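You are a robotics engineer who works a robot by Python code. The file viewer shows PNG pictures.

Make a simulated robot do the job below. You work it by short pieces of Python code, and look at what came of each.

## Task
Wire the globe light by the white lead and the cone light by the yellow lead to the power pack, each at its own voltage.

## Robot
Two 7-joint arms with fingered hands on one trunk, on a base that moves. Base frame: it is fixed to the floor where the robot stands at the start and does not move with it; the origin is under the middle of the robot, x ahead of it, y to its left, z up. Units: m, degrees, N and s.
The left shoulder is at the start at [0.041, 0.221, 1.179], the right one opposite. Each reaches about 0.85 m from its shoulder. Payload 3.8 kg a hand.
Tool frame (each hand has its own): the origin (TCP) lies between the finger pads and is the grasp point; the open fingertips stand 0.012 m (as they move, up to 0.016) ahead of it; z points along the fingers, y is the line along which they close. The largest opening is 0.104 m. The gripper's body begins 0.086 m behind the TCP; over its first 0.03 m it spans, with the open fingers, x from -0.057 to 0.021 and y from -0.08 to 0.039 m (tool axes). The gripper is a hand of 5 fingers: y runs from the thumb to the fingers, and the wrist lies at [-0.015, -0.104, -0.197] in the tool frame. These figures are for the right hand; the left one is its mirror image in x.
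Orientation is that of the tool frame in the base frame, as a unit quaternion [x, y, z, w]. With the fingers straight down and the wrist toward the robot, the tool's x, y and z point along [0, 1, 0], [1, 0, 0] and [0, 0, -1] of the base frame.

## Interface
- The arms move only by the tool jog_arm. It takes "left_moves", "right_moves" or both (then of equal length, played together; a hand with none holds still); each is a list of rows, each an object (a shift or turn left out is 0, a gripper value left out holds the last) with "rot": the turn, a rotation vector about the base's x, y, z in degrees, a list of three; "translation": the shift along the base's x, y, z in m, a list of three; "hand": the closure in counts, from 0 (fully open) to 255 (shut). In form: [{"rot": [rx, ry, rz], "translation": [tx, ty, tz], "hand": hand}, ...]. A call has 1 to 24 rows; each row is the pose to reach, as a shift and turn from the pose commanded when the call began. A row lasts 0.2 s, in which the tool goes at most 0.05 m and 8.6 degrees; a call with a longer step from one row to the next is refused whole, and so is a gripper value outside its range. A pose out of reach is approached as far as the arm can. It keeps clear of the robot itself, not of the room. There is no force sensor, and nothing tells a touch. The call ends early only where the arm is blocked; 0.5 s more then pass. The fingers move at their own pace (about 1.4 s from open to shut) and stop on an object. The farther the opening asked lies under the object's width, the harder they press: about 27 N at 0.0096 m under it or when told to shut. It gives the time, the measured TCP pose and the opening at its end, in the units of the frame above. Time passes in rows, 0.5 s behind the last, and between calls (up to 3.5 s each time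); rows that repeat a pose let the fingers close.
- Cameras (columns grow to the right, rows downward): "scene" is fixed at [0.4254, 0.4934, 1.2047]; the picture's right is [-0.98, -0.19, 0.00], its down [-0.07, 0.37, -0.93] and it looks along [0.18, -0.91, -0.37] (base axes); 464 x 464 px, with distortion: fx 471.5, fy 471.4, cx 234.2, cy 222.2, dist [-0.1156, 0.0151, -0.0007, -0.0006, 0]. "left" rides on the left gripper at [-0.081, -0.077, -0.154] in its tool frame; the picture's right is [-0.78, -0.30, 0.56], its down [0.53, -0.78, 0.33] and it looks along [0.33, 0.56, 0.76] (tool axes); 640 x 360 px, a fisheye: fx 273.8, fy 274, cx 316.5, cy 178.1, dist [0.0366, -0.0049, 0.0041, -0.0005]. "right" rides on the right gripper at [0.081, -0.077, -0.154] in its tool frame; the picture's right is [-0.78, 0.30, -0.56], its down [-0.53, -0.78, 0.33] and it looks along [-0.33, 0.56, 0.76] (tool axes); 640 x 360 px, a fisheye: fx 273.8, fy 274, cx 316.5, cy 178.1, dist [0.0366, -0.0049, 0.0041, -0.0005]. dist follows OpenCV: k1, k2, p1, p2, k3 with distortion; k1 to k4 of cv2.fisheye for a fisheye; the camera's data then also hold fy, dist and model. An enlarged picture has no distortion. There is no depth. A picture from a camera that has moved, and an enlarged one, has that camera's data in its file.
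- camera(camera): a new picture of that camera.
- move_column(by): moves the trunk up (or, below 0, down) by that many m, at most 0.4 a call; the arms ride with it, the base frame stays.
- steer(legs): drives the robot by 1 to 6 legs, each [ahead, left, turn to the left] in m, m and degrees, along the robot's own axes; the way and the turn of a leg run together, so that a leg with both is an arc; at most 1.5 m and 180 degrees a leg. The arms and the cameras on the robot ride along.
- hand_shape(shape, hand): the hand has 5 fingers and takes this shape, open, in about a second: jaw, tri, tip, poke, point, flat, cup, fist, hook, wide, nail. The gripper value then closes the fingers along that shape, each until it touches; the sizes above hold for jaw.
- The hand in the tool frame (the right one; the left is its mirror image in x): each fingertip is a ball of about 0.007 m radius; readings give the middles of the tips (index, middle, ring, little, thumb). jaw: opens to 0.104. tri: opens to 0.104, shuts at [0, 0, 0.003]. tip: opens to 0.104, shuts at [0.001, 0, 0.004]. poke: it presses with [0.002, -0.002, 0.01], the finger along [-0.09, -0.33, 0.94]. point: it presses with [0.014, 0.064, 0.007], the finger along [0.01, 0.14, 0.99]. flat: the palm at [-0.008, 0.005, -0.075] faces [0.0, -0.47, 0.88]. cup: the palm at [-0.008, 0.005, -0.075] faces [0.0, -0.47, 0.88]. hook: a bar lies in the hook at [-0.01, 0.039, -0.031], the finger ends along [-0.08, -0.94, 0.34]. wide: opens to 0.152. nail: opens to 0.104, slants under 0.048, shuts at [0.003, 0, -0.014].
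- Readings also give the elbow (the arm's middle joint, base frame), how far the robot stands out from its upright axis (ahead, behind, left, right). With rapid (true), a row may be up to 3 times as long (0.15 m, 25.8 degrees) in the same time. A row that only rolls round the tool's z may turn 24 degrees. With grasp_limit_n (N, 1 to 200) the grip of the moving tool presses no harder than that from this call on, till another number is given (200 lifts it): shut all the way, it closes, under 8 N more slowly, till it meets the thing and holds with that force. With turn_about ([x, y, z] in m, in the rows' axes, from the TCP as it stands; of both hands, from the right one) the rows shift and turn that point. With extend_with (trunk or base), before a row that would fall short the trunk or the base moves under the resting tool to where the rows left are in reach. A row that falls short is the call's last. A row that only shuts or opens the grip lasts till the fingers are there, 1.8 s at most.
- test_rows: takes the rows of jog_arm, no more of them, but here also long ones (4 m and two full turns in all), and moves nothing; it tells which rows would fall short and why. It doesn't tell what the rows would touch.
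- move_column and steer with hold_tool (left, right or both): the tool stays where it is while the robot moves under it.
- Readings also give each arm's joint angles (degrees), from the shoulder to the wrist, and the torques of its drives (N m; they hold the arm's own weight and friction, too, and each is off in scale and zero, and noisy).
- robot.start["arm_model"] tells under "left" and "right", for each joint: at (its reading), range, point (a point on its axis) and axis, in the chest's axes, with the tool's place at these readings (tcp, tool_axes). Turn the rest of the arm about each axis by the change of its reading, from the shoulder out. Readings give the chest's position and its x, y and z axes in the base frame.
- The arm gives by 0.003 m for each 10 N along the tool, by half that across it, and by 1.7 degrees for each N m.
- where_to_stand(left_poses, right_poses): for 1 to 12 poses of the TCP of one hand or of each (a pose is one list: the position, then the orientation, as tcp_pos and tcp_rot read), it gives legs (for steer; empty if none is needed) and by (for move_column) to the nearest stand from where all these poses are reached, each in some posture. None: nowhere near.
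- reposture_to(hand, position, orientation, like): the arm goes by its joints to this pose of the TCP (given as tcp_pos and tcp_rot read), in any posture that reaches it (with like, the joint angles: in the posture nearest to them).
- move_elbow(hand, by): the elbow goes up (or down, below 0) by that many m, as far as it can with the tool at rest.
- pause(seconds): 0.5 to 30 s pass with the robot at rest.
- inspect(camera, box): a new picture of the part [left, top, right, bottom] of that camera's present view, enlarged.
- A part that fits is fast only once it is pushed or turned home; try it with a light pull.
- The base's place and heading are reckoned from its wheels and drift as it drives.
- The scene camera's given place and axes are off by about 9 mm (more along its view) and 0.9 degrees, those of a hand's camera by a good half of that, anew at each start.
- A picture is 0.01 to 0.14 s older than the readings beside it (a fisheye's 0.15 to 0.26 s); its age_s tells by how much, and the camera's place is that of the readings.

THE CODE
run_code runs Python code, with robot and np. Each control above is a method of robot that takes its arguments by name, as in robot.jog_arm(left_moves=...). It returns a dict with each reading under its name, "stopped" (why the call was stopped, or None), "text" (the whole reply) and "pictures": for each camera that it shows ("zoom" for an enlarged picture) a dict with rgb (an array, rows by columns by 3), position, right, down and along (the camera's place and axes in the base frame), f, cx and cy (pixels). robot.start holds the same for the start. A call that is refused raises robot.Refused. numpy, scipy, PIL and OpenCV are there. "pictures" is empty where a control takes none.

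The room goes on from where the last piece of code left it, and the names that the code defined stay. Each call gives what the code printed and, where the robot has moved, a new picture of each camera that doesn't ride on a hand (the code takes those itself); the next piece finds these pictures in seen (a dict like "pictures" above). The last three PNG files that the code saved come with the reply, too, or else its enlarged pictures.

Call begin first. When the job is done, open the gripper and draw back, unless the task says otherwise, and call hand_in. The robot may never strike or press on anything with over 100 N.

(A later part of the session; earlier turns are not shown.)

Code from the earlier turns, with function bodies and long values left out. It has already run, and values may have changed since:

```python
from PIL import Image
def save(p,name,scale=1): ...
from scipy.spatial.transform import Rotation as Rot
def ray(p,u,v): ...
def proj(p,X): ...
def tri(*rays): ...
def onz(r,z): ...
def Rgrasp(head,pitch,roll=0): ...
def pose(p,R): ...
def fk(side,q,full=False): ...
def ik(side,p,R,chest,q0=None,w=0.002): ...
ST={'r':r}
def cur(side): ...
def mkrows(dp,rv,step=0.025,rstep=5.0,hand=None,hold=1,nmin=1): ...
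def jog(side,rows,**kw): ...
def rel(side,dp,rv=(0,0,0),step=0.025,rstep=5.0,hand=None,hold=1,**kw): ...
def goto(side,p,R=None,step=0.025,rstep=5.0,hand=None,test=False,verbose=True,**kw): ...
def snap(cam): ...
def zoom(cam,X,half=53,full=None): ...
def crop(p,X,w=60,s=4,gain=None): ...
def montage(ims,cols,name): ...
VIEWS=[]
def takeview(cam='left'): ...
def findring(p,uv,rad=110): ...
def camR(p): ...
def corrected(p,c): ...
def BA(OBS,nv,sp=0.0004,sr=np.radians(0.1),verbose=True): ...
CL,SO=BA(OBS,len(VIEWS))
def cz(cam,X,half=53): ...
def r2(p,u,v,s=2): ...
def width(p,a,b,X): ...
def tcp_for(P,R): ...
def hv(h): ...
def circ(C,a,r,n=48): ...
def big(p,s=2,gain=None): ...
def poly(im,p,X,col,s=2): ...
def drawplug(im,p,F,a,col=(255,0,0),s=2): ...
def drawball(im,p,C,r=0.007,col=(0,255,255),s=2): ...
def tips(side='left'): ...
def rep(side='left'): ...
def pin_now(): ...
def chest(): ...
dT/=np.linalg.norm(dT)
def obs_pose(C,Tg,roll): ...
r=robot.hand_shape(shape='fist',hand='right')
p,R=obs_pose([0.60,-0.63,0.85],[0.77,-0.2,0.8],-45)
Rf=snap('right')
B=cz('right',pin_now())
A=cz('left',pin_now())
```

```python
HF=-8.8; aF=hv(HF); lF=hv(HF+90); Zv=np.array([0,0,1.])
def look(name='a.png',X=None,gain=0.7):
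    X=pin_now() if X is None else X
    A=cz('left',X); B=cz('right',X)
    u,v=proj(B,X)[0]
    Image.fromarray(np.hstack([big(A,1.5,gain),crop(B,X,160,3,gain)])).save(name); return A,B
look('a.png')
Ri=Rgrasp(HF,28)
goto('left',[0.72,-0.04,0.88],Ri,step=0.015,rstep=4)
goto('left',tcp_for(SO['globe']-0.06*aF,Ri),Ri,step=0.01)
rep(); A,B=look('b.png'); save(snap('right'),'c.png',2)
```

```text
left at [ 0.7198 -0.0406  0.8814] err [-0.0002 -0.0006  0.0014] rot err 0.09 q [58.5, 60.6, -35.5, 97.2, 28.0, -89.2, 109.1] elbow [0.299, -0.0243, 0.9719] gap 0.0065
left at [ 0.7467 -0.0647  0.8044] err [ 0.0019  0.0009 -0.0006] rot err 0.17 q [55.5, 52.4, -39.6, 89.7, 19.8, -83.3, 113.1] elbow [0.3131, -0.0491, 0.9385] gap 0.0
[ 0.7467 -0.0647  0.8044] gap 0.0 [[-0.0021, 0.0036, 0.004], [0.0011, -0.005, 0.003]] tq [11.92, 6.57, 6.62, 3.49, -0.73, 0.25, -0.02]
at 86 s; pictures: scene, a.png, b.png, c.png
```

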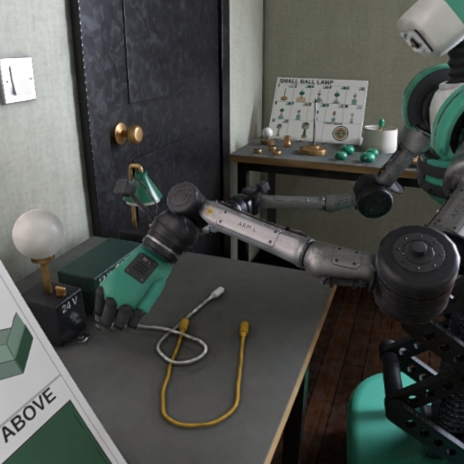

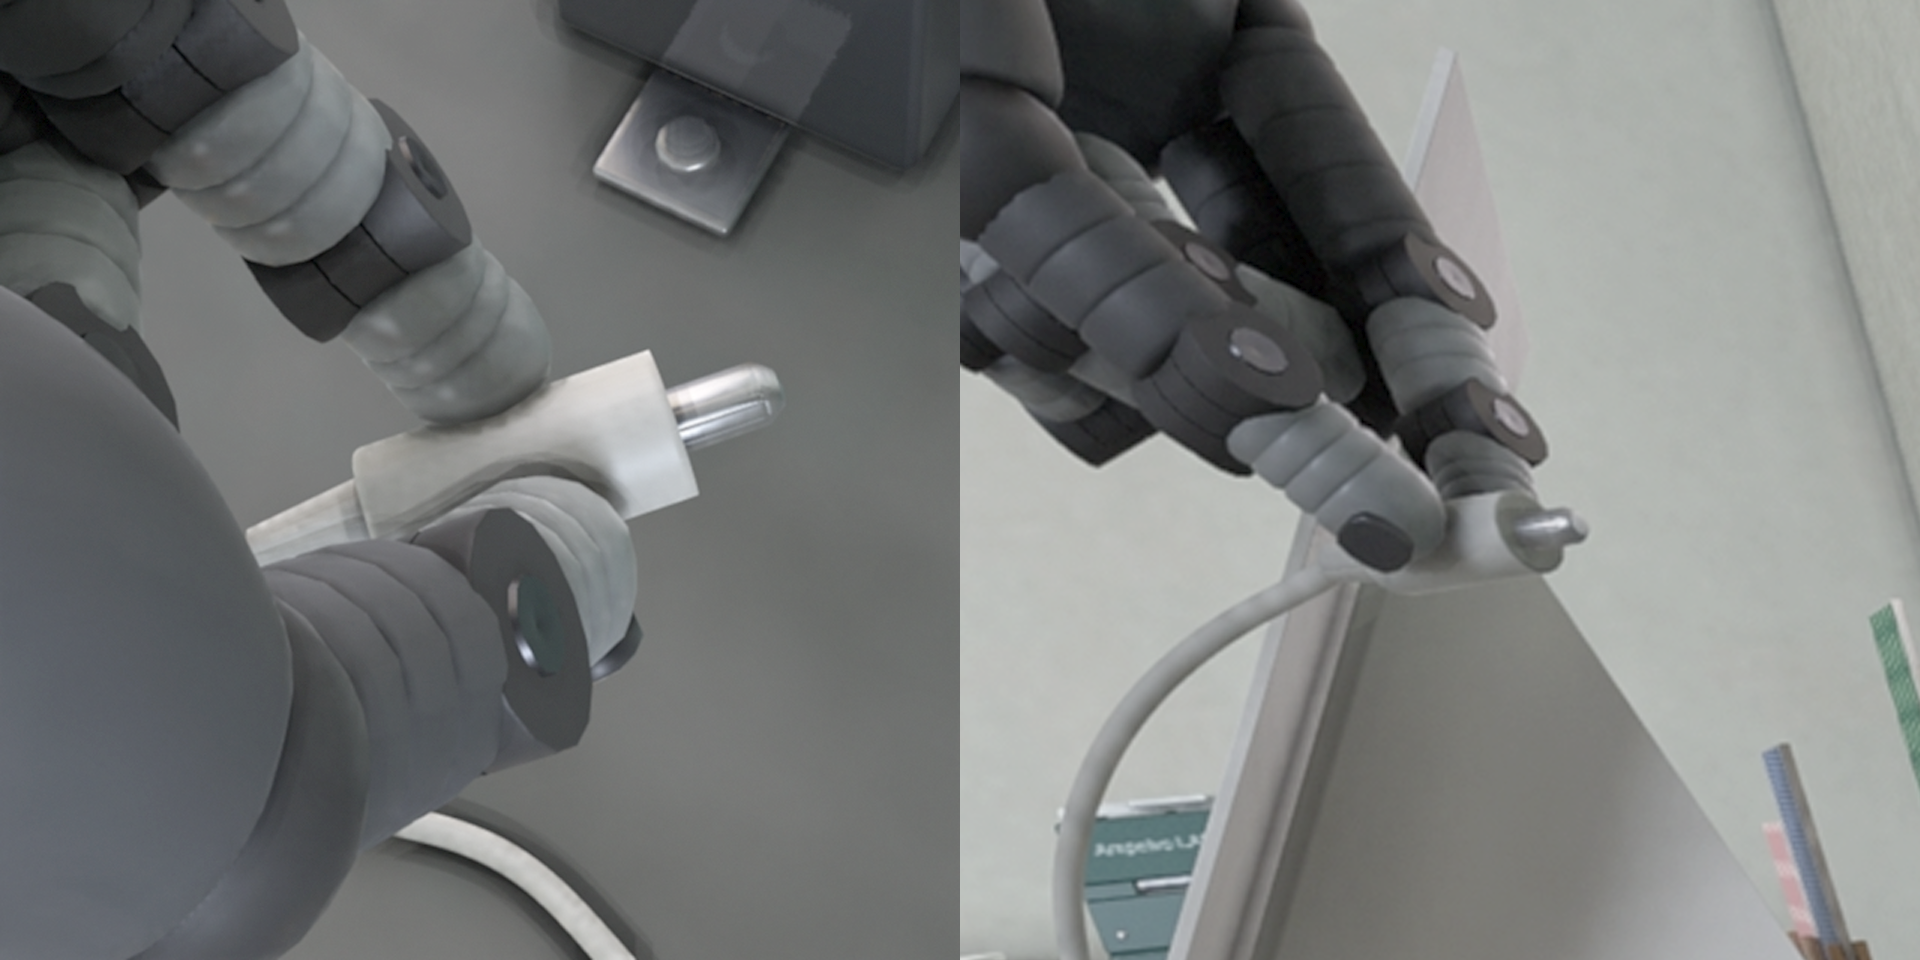

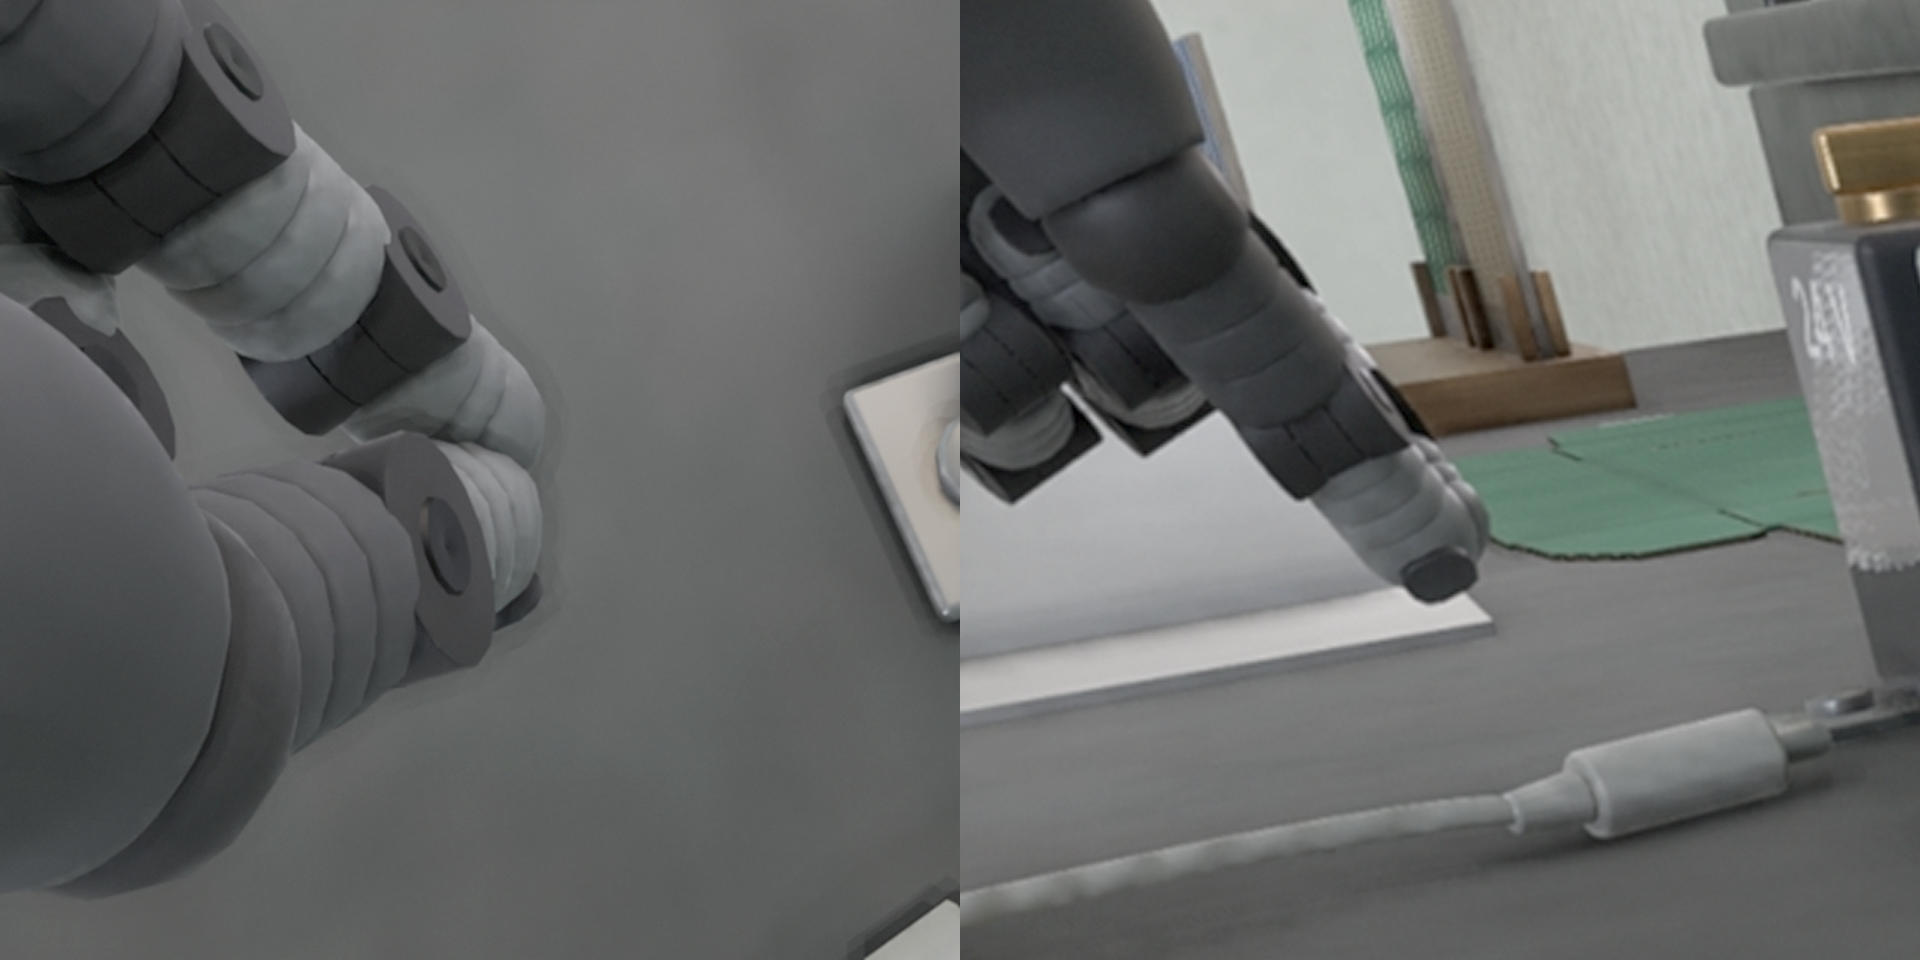

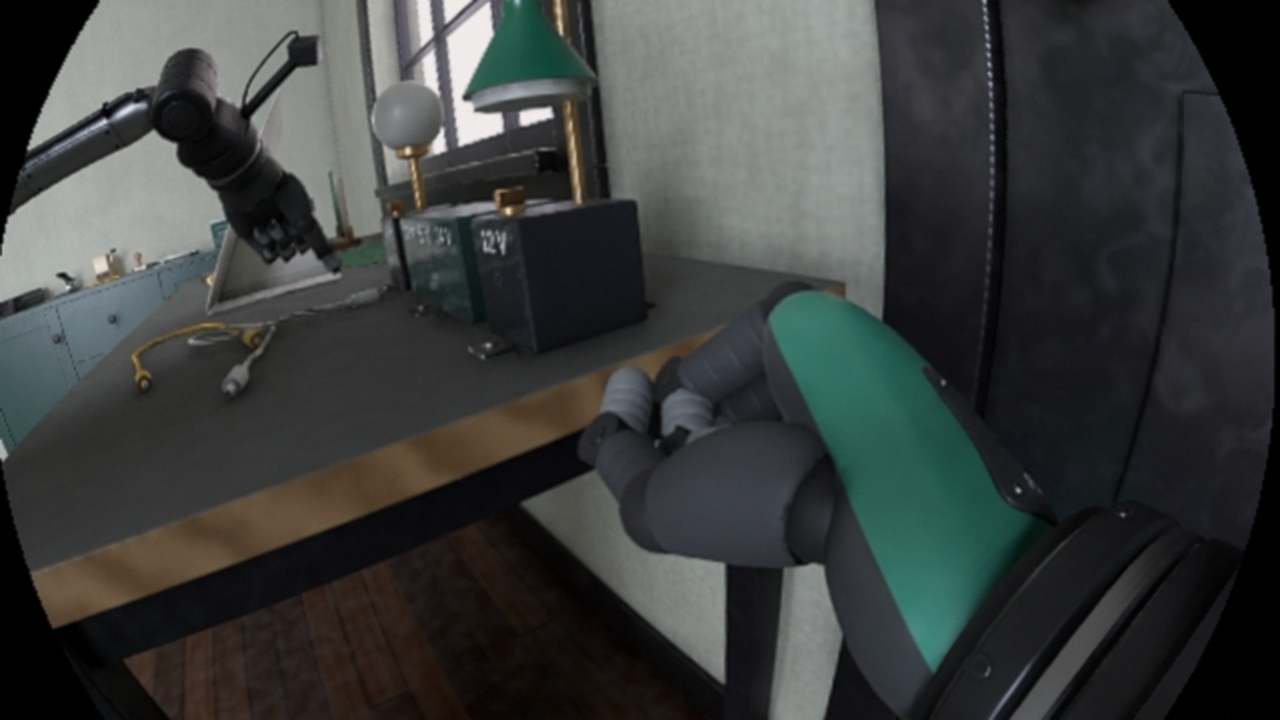

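```python
r=robot.hand_shape(shape='nail',hand='left'); ST['r']=r
goto('left',[0.68,-0.17,0.88],Rgrasp(-100,15),hand=190,rstep=6)
rep()
Lf=corrected(snap('left'),CL); save(Lf,'a.png',2)
save(robot.inspect(camera='scene',box=[40,240,280,464])['pictures']['zoom'],'b.png',2)
p,R=cur('left'); B=cz('right',p); save(B,'c.png',2)
```

```text
left at [ 0.6793 -0.1711  0.88  ] err [-0.0007 -0.0011  0.    ] rot err 0.32 q [60.6, 68.2, -37.4, 96.7, 82.9, -63.8, 14.3] elbow [0.2752, -0.0052, 1.0016] gap 0.0274
[ 0.6793 -0.1711  0.88  ] gap 0.0274 [[-0.0033, 0.0199, -0.0142], [-0.0017, -0.0214, -0.0141]] tq [10.96, 6.88, 7.43, 1.7, 0.16, 0.73, -0.04]
at 91 s; pictures: scene, a.png, b.png, c.png
```

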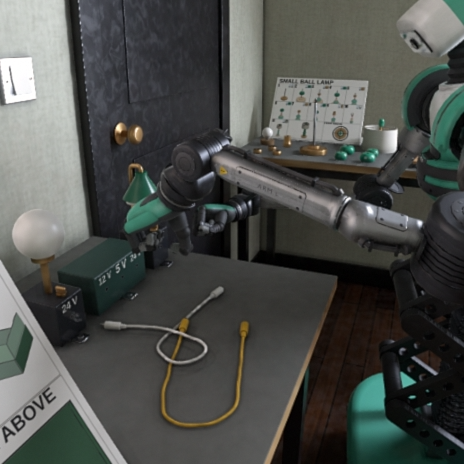

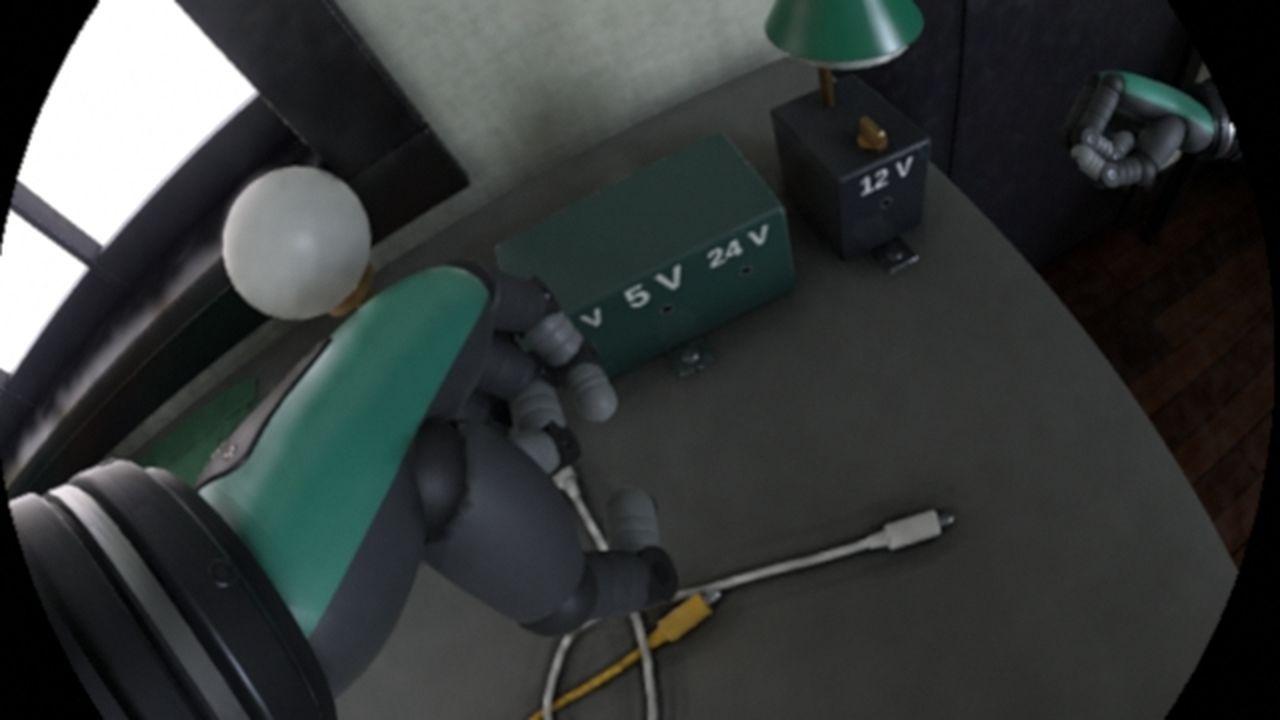

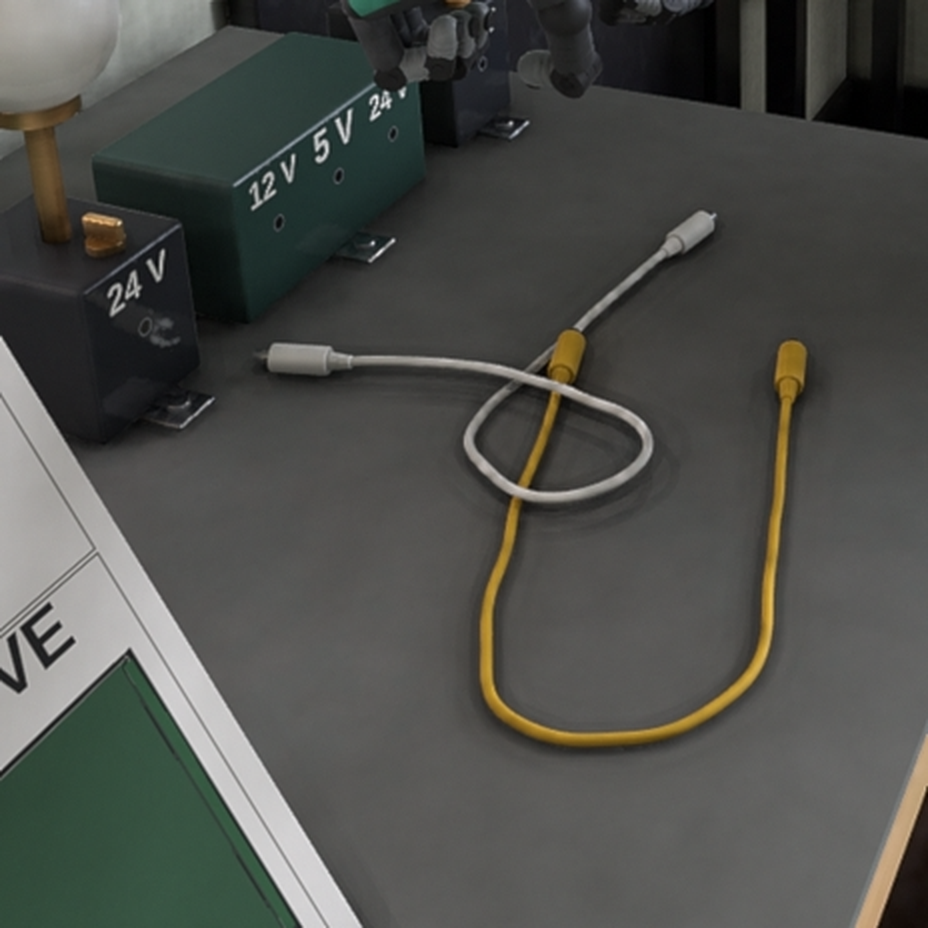

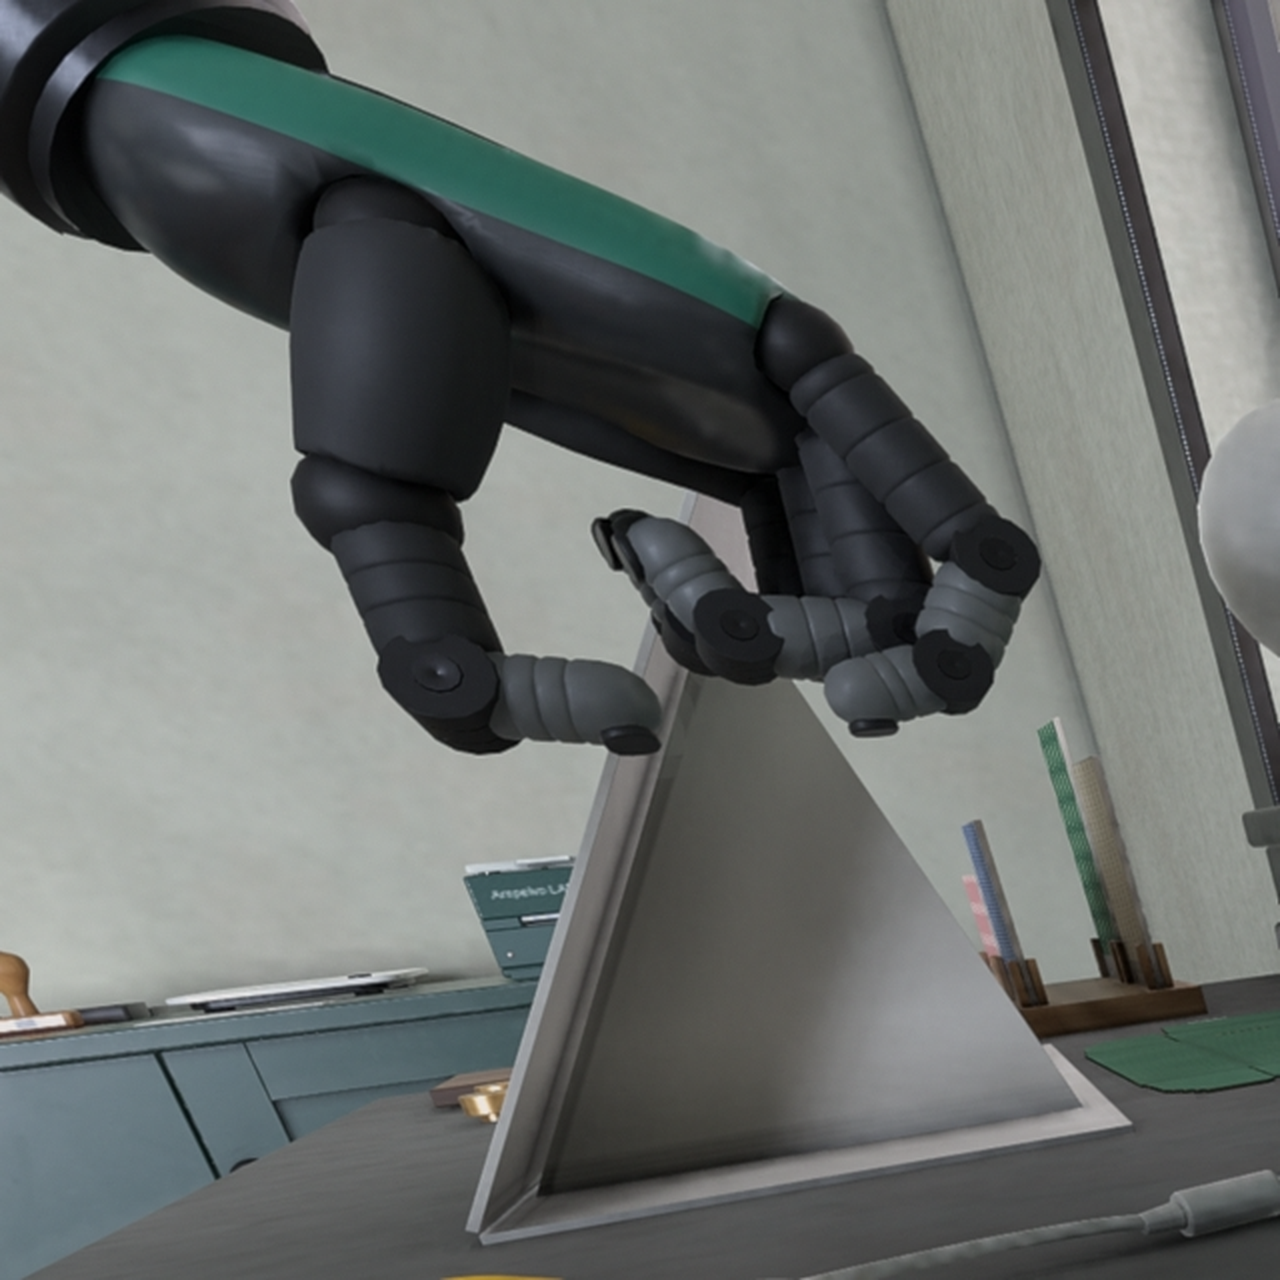

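```python
HE_R=Rot.from_matrix(np.array([d['tcp'][1].inv().as_matrix()@camR(d['full']) for d in VIEWS])).mean()
HE_p=np.array([-0.081,-0.077,-0.154]); print(np.mean([d['tcp'][1].inv().apply(d['full']['position']-d['tcp'][0]) for d in VIEWS],0))
HEC=np.zeros(6)
def attach(z,pose=None):
    p,R=cur('left') if pose is None else pose
    q=dict(z); q['position']=p+R.apply(HE_p); q['right'],q['down'],q['along']=(R*HE_R).as_matrix().T
    return corrected(q,HEC)
def tz(X,half=53):
    return attach(zoom('left',X,half,attach(snap('left'))))
PINCH=np.array([-0.0025,-0.001,-0.014])
w2F=onz(r2(Lf,938,521),0.769); w2B=onz(r2(Lf,886,537),0.769); h2=np.degrees(np.arctan2(*(w2F-w2B)[[1,0]])); print(w2F,w2B,h2)
Rg=Rgrasp(h2,20); G=w2F-0.015*hv(h2)
goto('left',tcp_for(G+[0,0,0.05],Rg),Rg)
goto('left',tcp_for(G+[0,0,0.02],Rg),Rg,step=0.01); rep()
A=tz(pin_now()); im=big(A,2,0.8); drawplug(im,A,w2F,hv(h2))
for i in (0,4): drawball(im,A,tips()[i])
Image.fromarray(im).save('a.png')
B=cz('right',pin_now()); save(B,'b.png',2)
```

```text
[-0.0817 -0.0766 -0.1532]
[ 0.611  -0.2683  0.769 ] [ 0.6207 -0.2424  0.769 ] -110.47067027776784
left at [ 0.6151 -0.2574  0.8051] err [-0.0013 -0.0005  0.0001] rot err 0.36 q [47.4, 71.0, -39.5, 109.9, 85.4, -51.4, 13.0] elbow [0.2535, -0.001, 0.9867] gap 0.0274
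left at [ 0.6168 -0.2557  0.7727] err [ 0.0004  0.0012 -0.0023] rot err 0.42 q [45.0, 69.4, -40.9, 107.8, 83.3, -48.3, 11.9] elbow [0.2518, -0.0019, 0.9713] gap 0.0274
[ 0.6168 -0.2557  0.7727] gap 0.0274 [[-0.0033, 0.0199, -0.0142], [-0.0017, -0.0214, -0.0141]] tq [9.11, 7.54, 7.15, 2.03, 0.16, 0.76, -0.08]
at 94 s; pictures: scene, a.png, b.png
```

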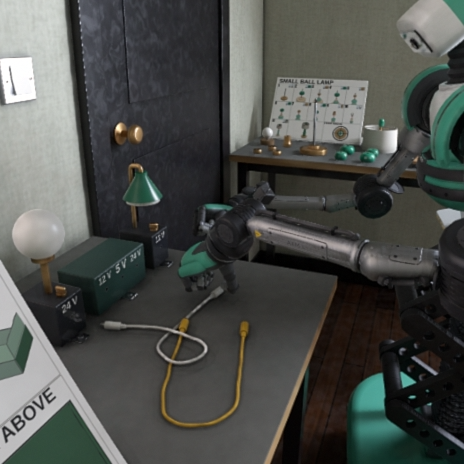

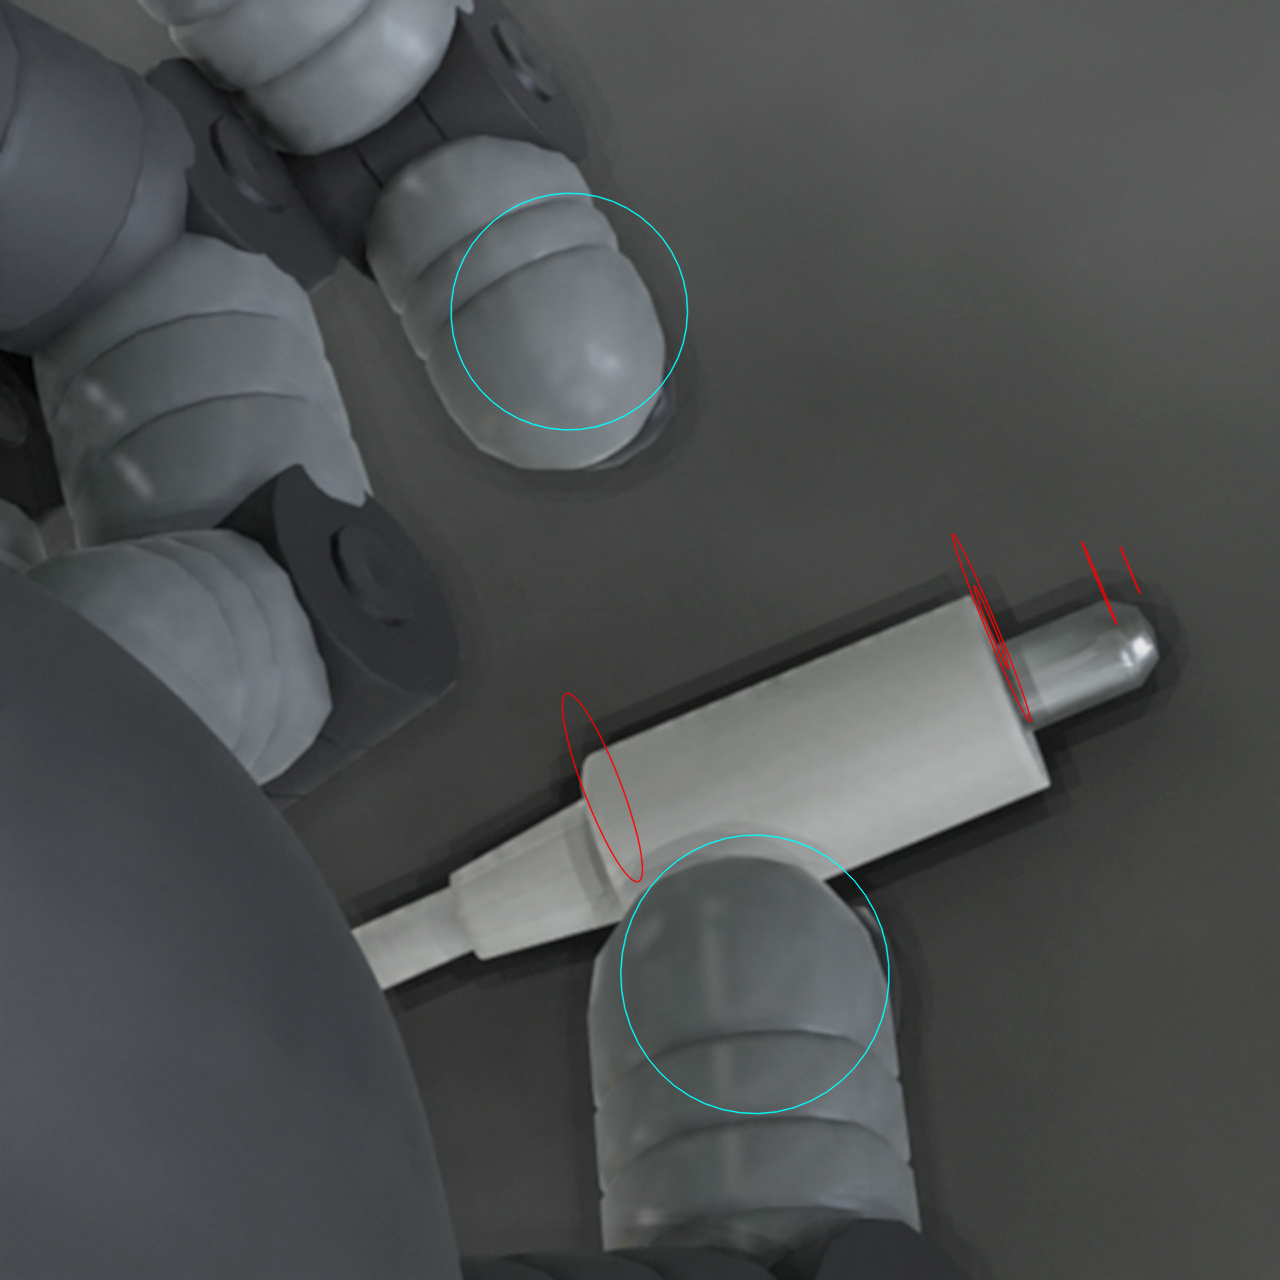

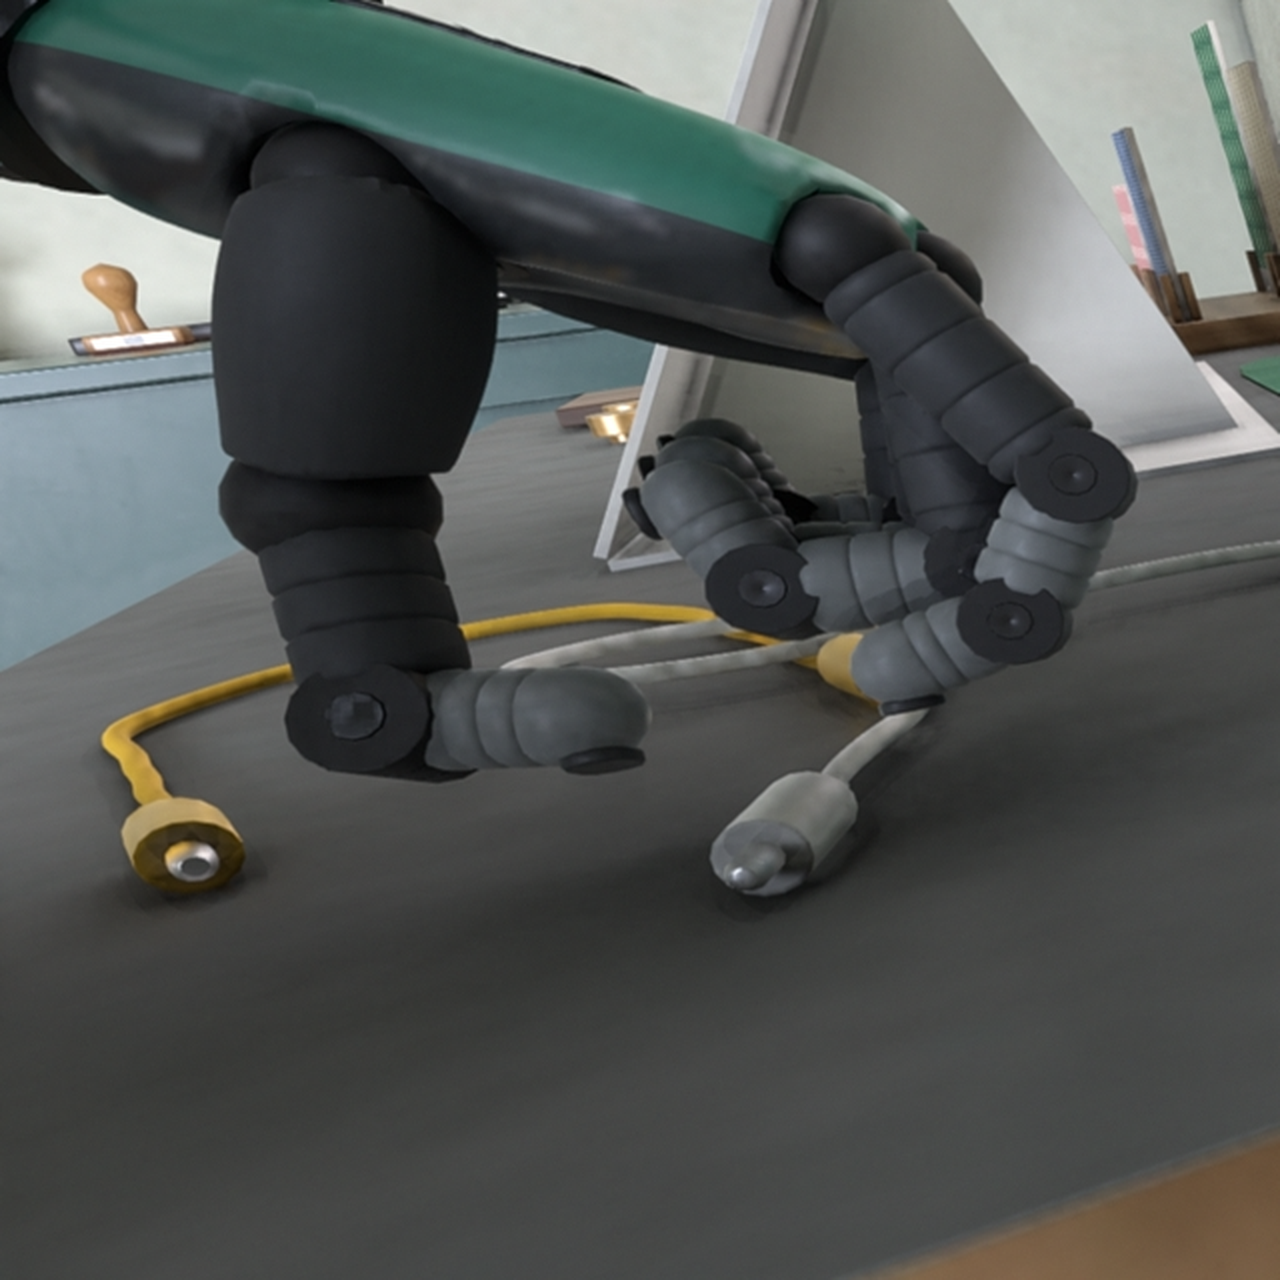

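```python
HEC=np.array([0.001,-0.0018,0,0,0,0])
ZP=0.769
def plug_clicks(A,ft,fb,top2,s=2):
    T1,B1,T2=[onz(r2(A,*c,s=s),ZP) for c in (ft,fb,top2)]
    F=(T1+B1)/2; h=np.degrees(np.arctan2(*(T1-T2)[[1,0]])); return F,h
A=attach(A); w2F,h2=plug_clicks(A,(971,596),(1049,785),(588,756)); print(w2F,h2)
G=w2F-0.015*hv(h2); d=G-pin_now(); print(d)
rel('left',[d[0],d[1],-0.007],step=0.004); rep(); print(pin_now())
ims=[]
for k in range(4):
    rel('left',[0,0,-0.002],step=0.004); rep(); print(pin_now())
    B=cz('right',G); ims.append(crop(B,G,120,4,0.7))
montage(ims,2,'a.png')
A=tz(pin_now()); save(A,'b.png',2)
```

```text
[ 0.608  -0.2686  0.769 ] -110.15585617041162
[-0.0035 -0.0013 -0.0177]
[ 0.6143 -0.2572  0.7682] gap 0.0274 [[-0.0033, 0.0199, -0.0142], [-0.0017, -0.0214, -0.0141]] tq [9.18, 8.49, 7.18, 2.68, 0.2, 0.76, -0.01]
[ 0.6142 -0.2547  0.7822]
[ 0.614  -0.257   0.7645] gap 0.0274 [[-0.0033, 0.0199, -0.0142], [-0.0017, -0.0214, -0.0141]] tq [9.84, 7.75, 7.29, 2.11, 0.24, 0.62, -0.06]
[ 0.6139 -0.2545  0.7785]
[ 0.6138 -0.257   0.7625] gap 0.0274 [[-0.0033, 0.0199, -0.0142], [-0.0017, -0.0214, -0.0141]] tq [9.2, 8.63, 7.33, 2.71, 0.2, 0.76, -0.02]
[ 0.6137 -0.2545  0.7765]
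[ 0.6134 -0.2575  0.7613] gap 0.0274 [[-0.0033, 0.0199, -0.0142], [-0.0017, -0.0214, -0.0141]] tq [8.98, 7.64, 7.44, 2.35, 0.2, 0.78, -0.05]
[ 0.6133 -0.255   0.7753]
[ 0.6149 -0.2571  0.7593] gap 0.0274 [[-0.0033, 0.0199, -0.0142], [-0.0017, -0.0214, -0.0141]] tq [9.06, 7.66, 7.45, 2.42, 0.21, 0.8, -0.05]
[ 0.6148 -0.2546  0.7733]
at 97 s; pictures: scene, a.png, b.png
```

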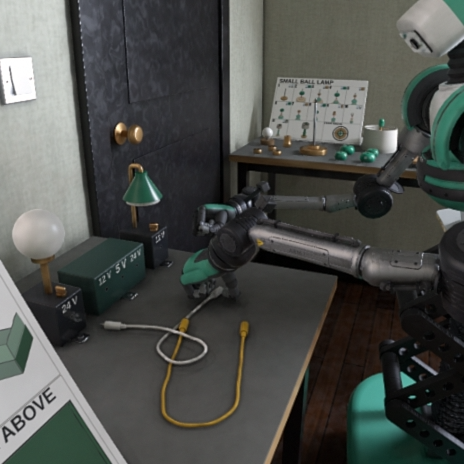

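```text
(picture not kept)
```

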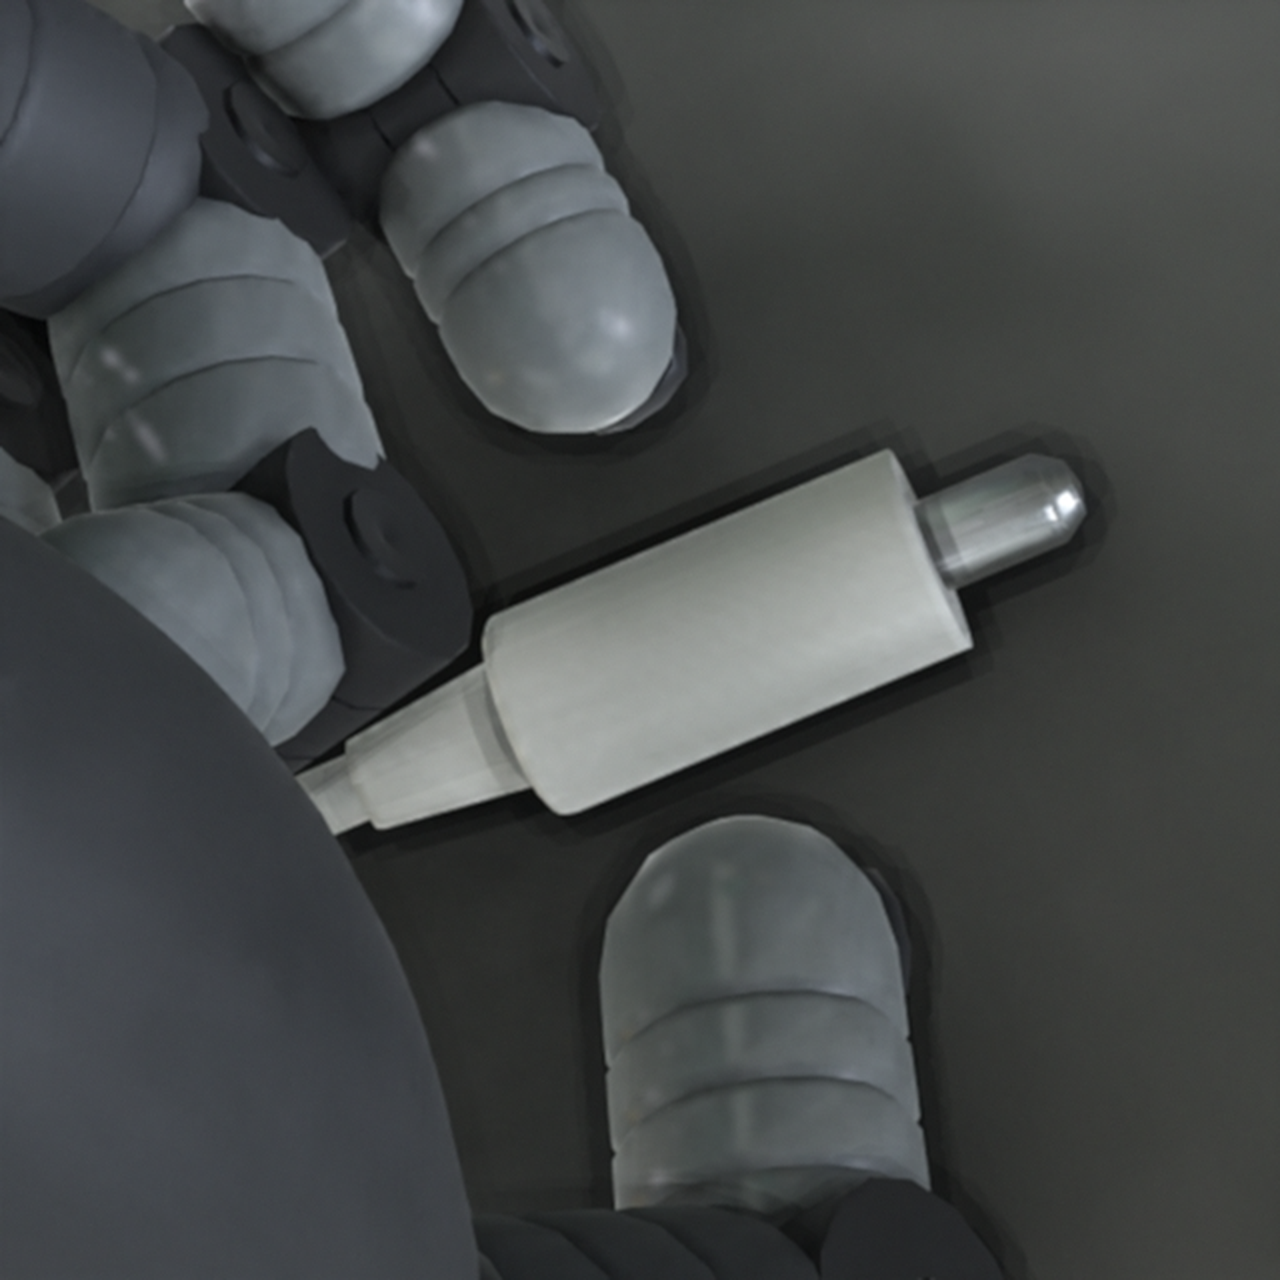

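```python
def touch_down(nmax=6,st=0.0015):
    base=np.array(ST['r']['left_joint torques'])[4:7]; hist=[base]
    for k in range(nmax):
        rel('left',[0,0,-st],step=0.004); t=np.array(ST['r']['left_joint torques'])[4:7]
        d=t-np.mean(hist,0); print(k,pin_now(),t,d.round(2),[ST['r']['left_fingertips'][i] for i in(0,4)])
        if np.linalg.norm(d[:2])>0.2: return True
        hist.append(t)
    return False
print(touch_down(5))
B=cz('right',G); im=crop(B,G,200,3,0.7); Image.fromarray(im).save('a.png')
z=robot.inspect(camera='scene',box=[172,245,250,323])['pictures']['zoom']; Image.fromarray(big(z,2,0.7)).save('b.png')
print(proj(B,np.array([G-0.02*hv(h2+90),G+0.02*hv(h2+90)])))
```

```text
0 [ 0.6134 -0.2558  0.7727] [0.15 0.73 0.  ] [-0.06 -0.07  0.05] [[-0.0033, 0.0199, -0.0142], [-0.0017, -0.0214, -0.0141]]
1 [ 0.6147 -0.2554  0.7698] [ 0.31  0.59 -0.09] [ 0.13 -0.18 -0.06] [[-0.0033, 0.0199, -0.0142], [-0.0017, -0.0214, -0.0141]]
True
[[296.2453 334.4714]
 [453.14   303.5888]]
at 98 s; pictures: scene, a.png, b.png
```

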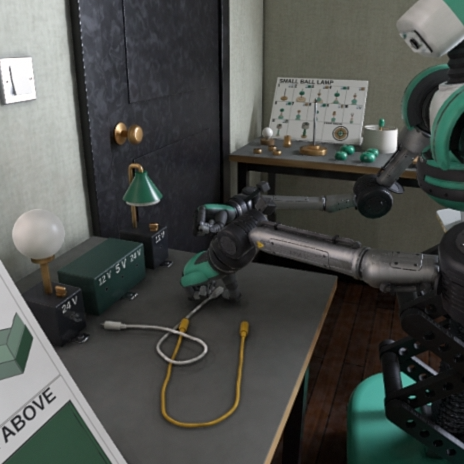

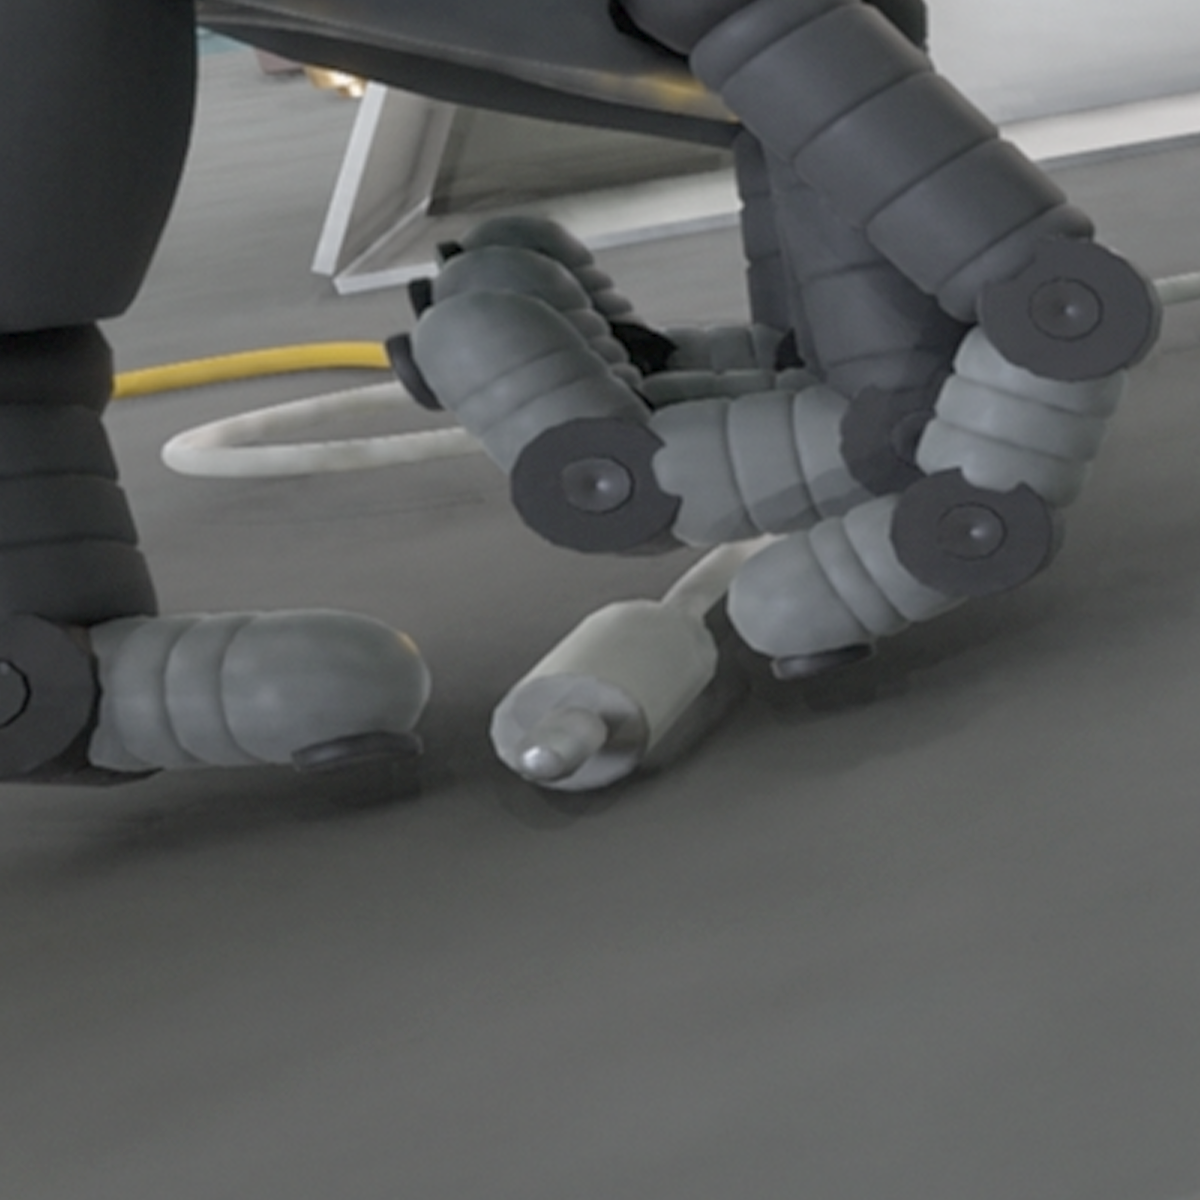

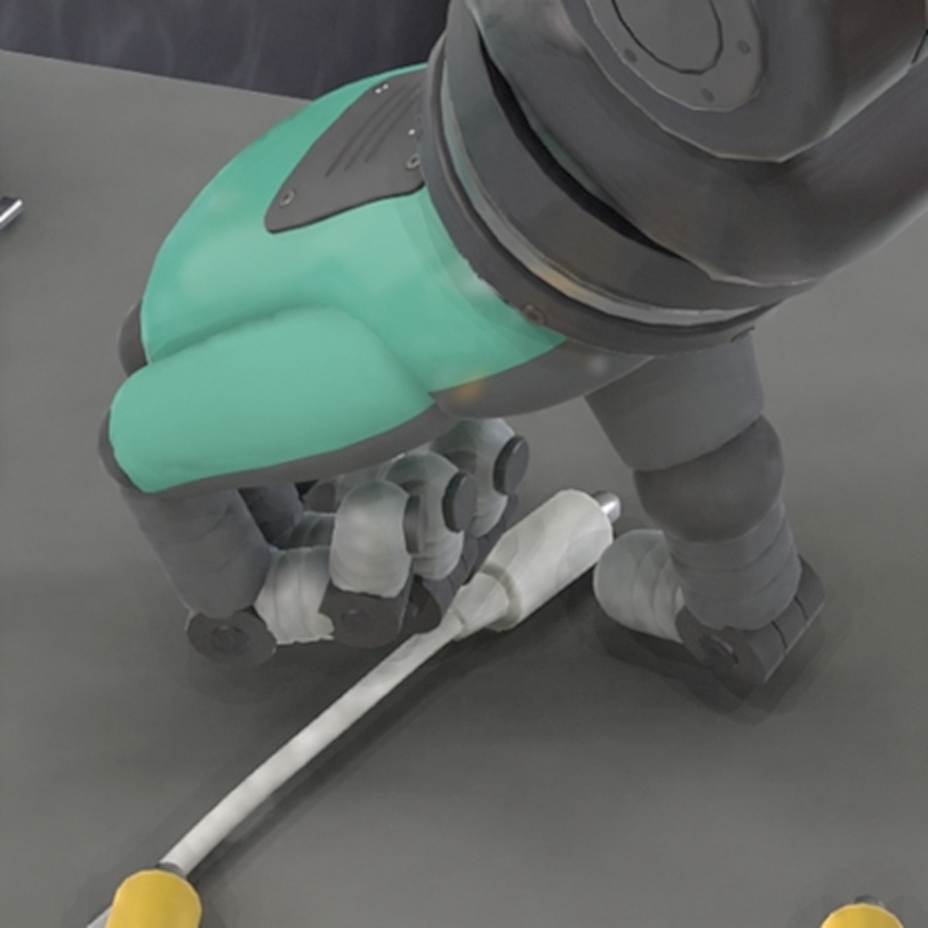

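```python
rel('left',[0,0,-0.0015],step=0.004); rep(); print(pin_now())
B=cz('right',G); i1=crop(B,G,120,4,0.7)
jog('left',[{'hand':255}],grasp_limit_n=5); rep()
B=cz('right',G); i2=crop(B,G,120,4,0.7)
rel('left',[0,0,0.016],step=0.008); rep()
B=cz('right',G); i3=crop(B,G+[0,0,0.014],120,4,0.7)
A=tz(pin_now()); 
montage([i1,i2,i3,big(A,1.5,0.8)],2,'a.png')
```

```text
[ 0.614  -0.2569  0.754 ] gap 0.0274 [[-0.0033, 0.0199, -0.0142], [-0.0017, -0.0214, -0.0141]] tq [9.09, 7.77, 7.15, 2.45, 0.21, 0.78, -0.06]
[ 0.6139 -0.2544  0.768 ]
[ 0.614  -0.257   0.7541] gap 0.0068 [[-0.0029, 0.0087, -0.0131], [-0.0033, -0.0131, -0.0152]] tq [9.32, 8.03, 7.25, 2.65, 0.24, 0.61, -0.05]
[ 0.6151 -0.2572  0.7692] gap 0.0067 [[-0.0038, 0.0094, -0.014], [-0.0022, -0.0133, -0.0145]] tq [9.71, 8.01, 7.43, 2.38, 0.32, 0.62, -0.01]
at 101 s; pictures: scene, a.png
```

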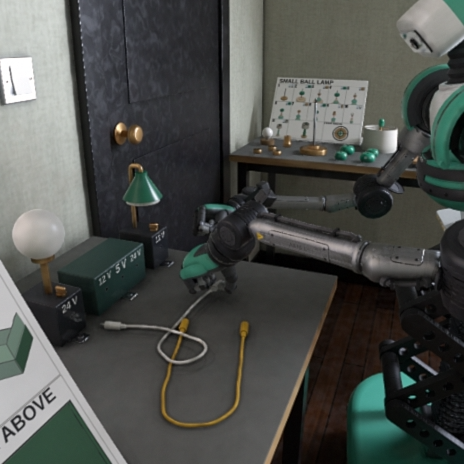

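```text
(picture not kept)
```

```python
def handview():
    p,R=cur('left')
    z=robot.inspect(camera='left',box=[262,186,368,292])['pictures']['zoom']
    return attach(z)
H0=handview()
Rg=Rgrasp(-60,20)
goto('left',tcp_for([0.705,-0.195,0.779],Rg),Rg,step=0.008,rstep=3); rep()
H1=handview()
jog('left',[{'hand':255}]*3,grasp_limit_n=15); rep()
H2=handview()
ST['r']=robot.pause(seconds=20); rep()
H3=handview()
montage([big(h,1.5,0.8) for h in (H0,H1,H2,H3)],2,'a.png')
B=cz('right',pin_now()); Image.fromarray(crop(B,pin_now(),120,4,0.7)).save('b.png')
```

```text
left at [ 0.7054 -0.1977  0.7652] err [-0.0017 -0.0011  0.0002] rot err 0.43 q [47.0, 58.8, -40.4, 103.1, 37.3, -60.6, 74.8] elbow [0.2799, -0.0302, 0.941] gap 0.0067
[ 0.7054 -0.1977  0.7652] gap 0.0067 [[-0.0038, 0.0094, -0.014], [-0.0029, -0.0125, -0.0148]] tq [10.56, 7.49, 7.24, 3.12, -0.4, 0.49, -0.05]
[ 0.7054 -0.1977  0.7651] gap 0.0045 [[-0.0097, 0.0074, -0.0135], [-0.0025, -0.0126, -0.0144]] tq [10.95, 7.15, 7.13, 3.13, -0.43, 0.54, -0.04]
[ 0.7054 -0.1977  0.7651] gap 0.0043 [[-0.0048, 0.0072, -0.0139], [-0.0035, -0.0133, -0.0149]] tq [11.03, 7.08, 7.34, 3.18, -0.44, 0.52, -0.04]
at 126 s; pictures: scene, a.png, b.png
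```

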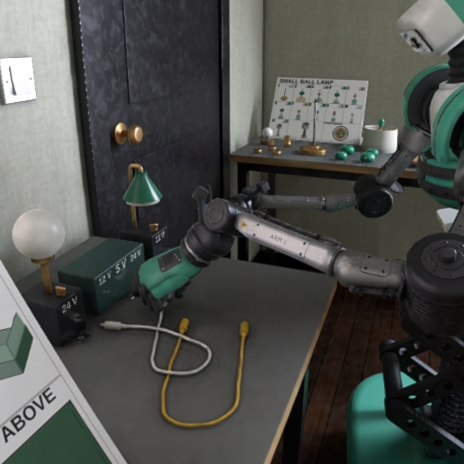

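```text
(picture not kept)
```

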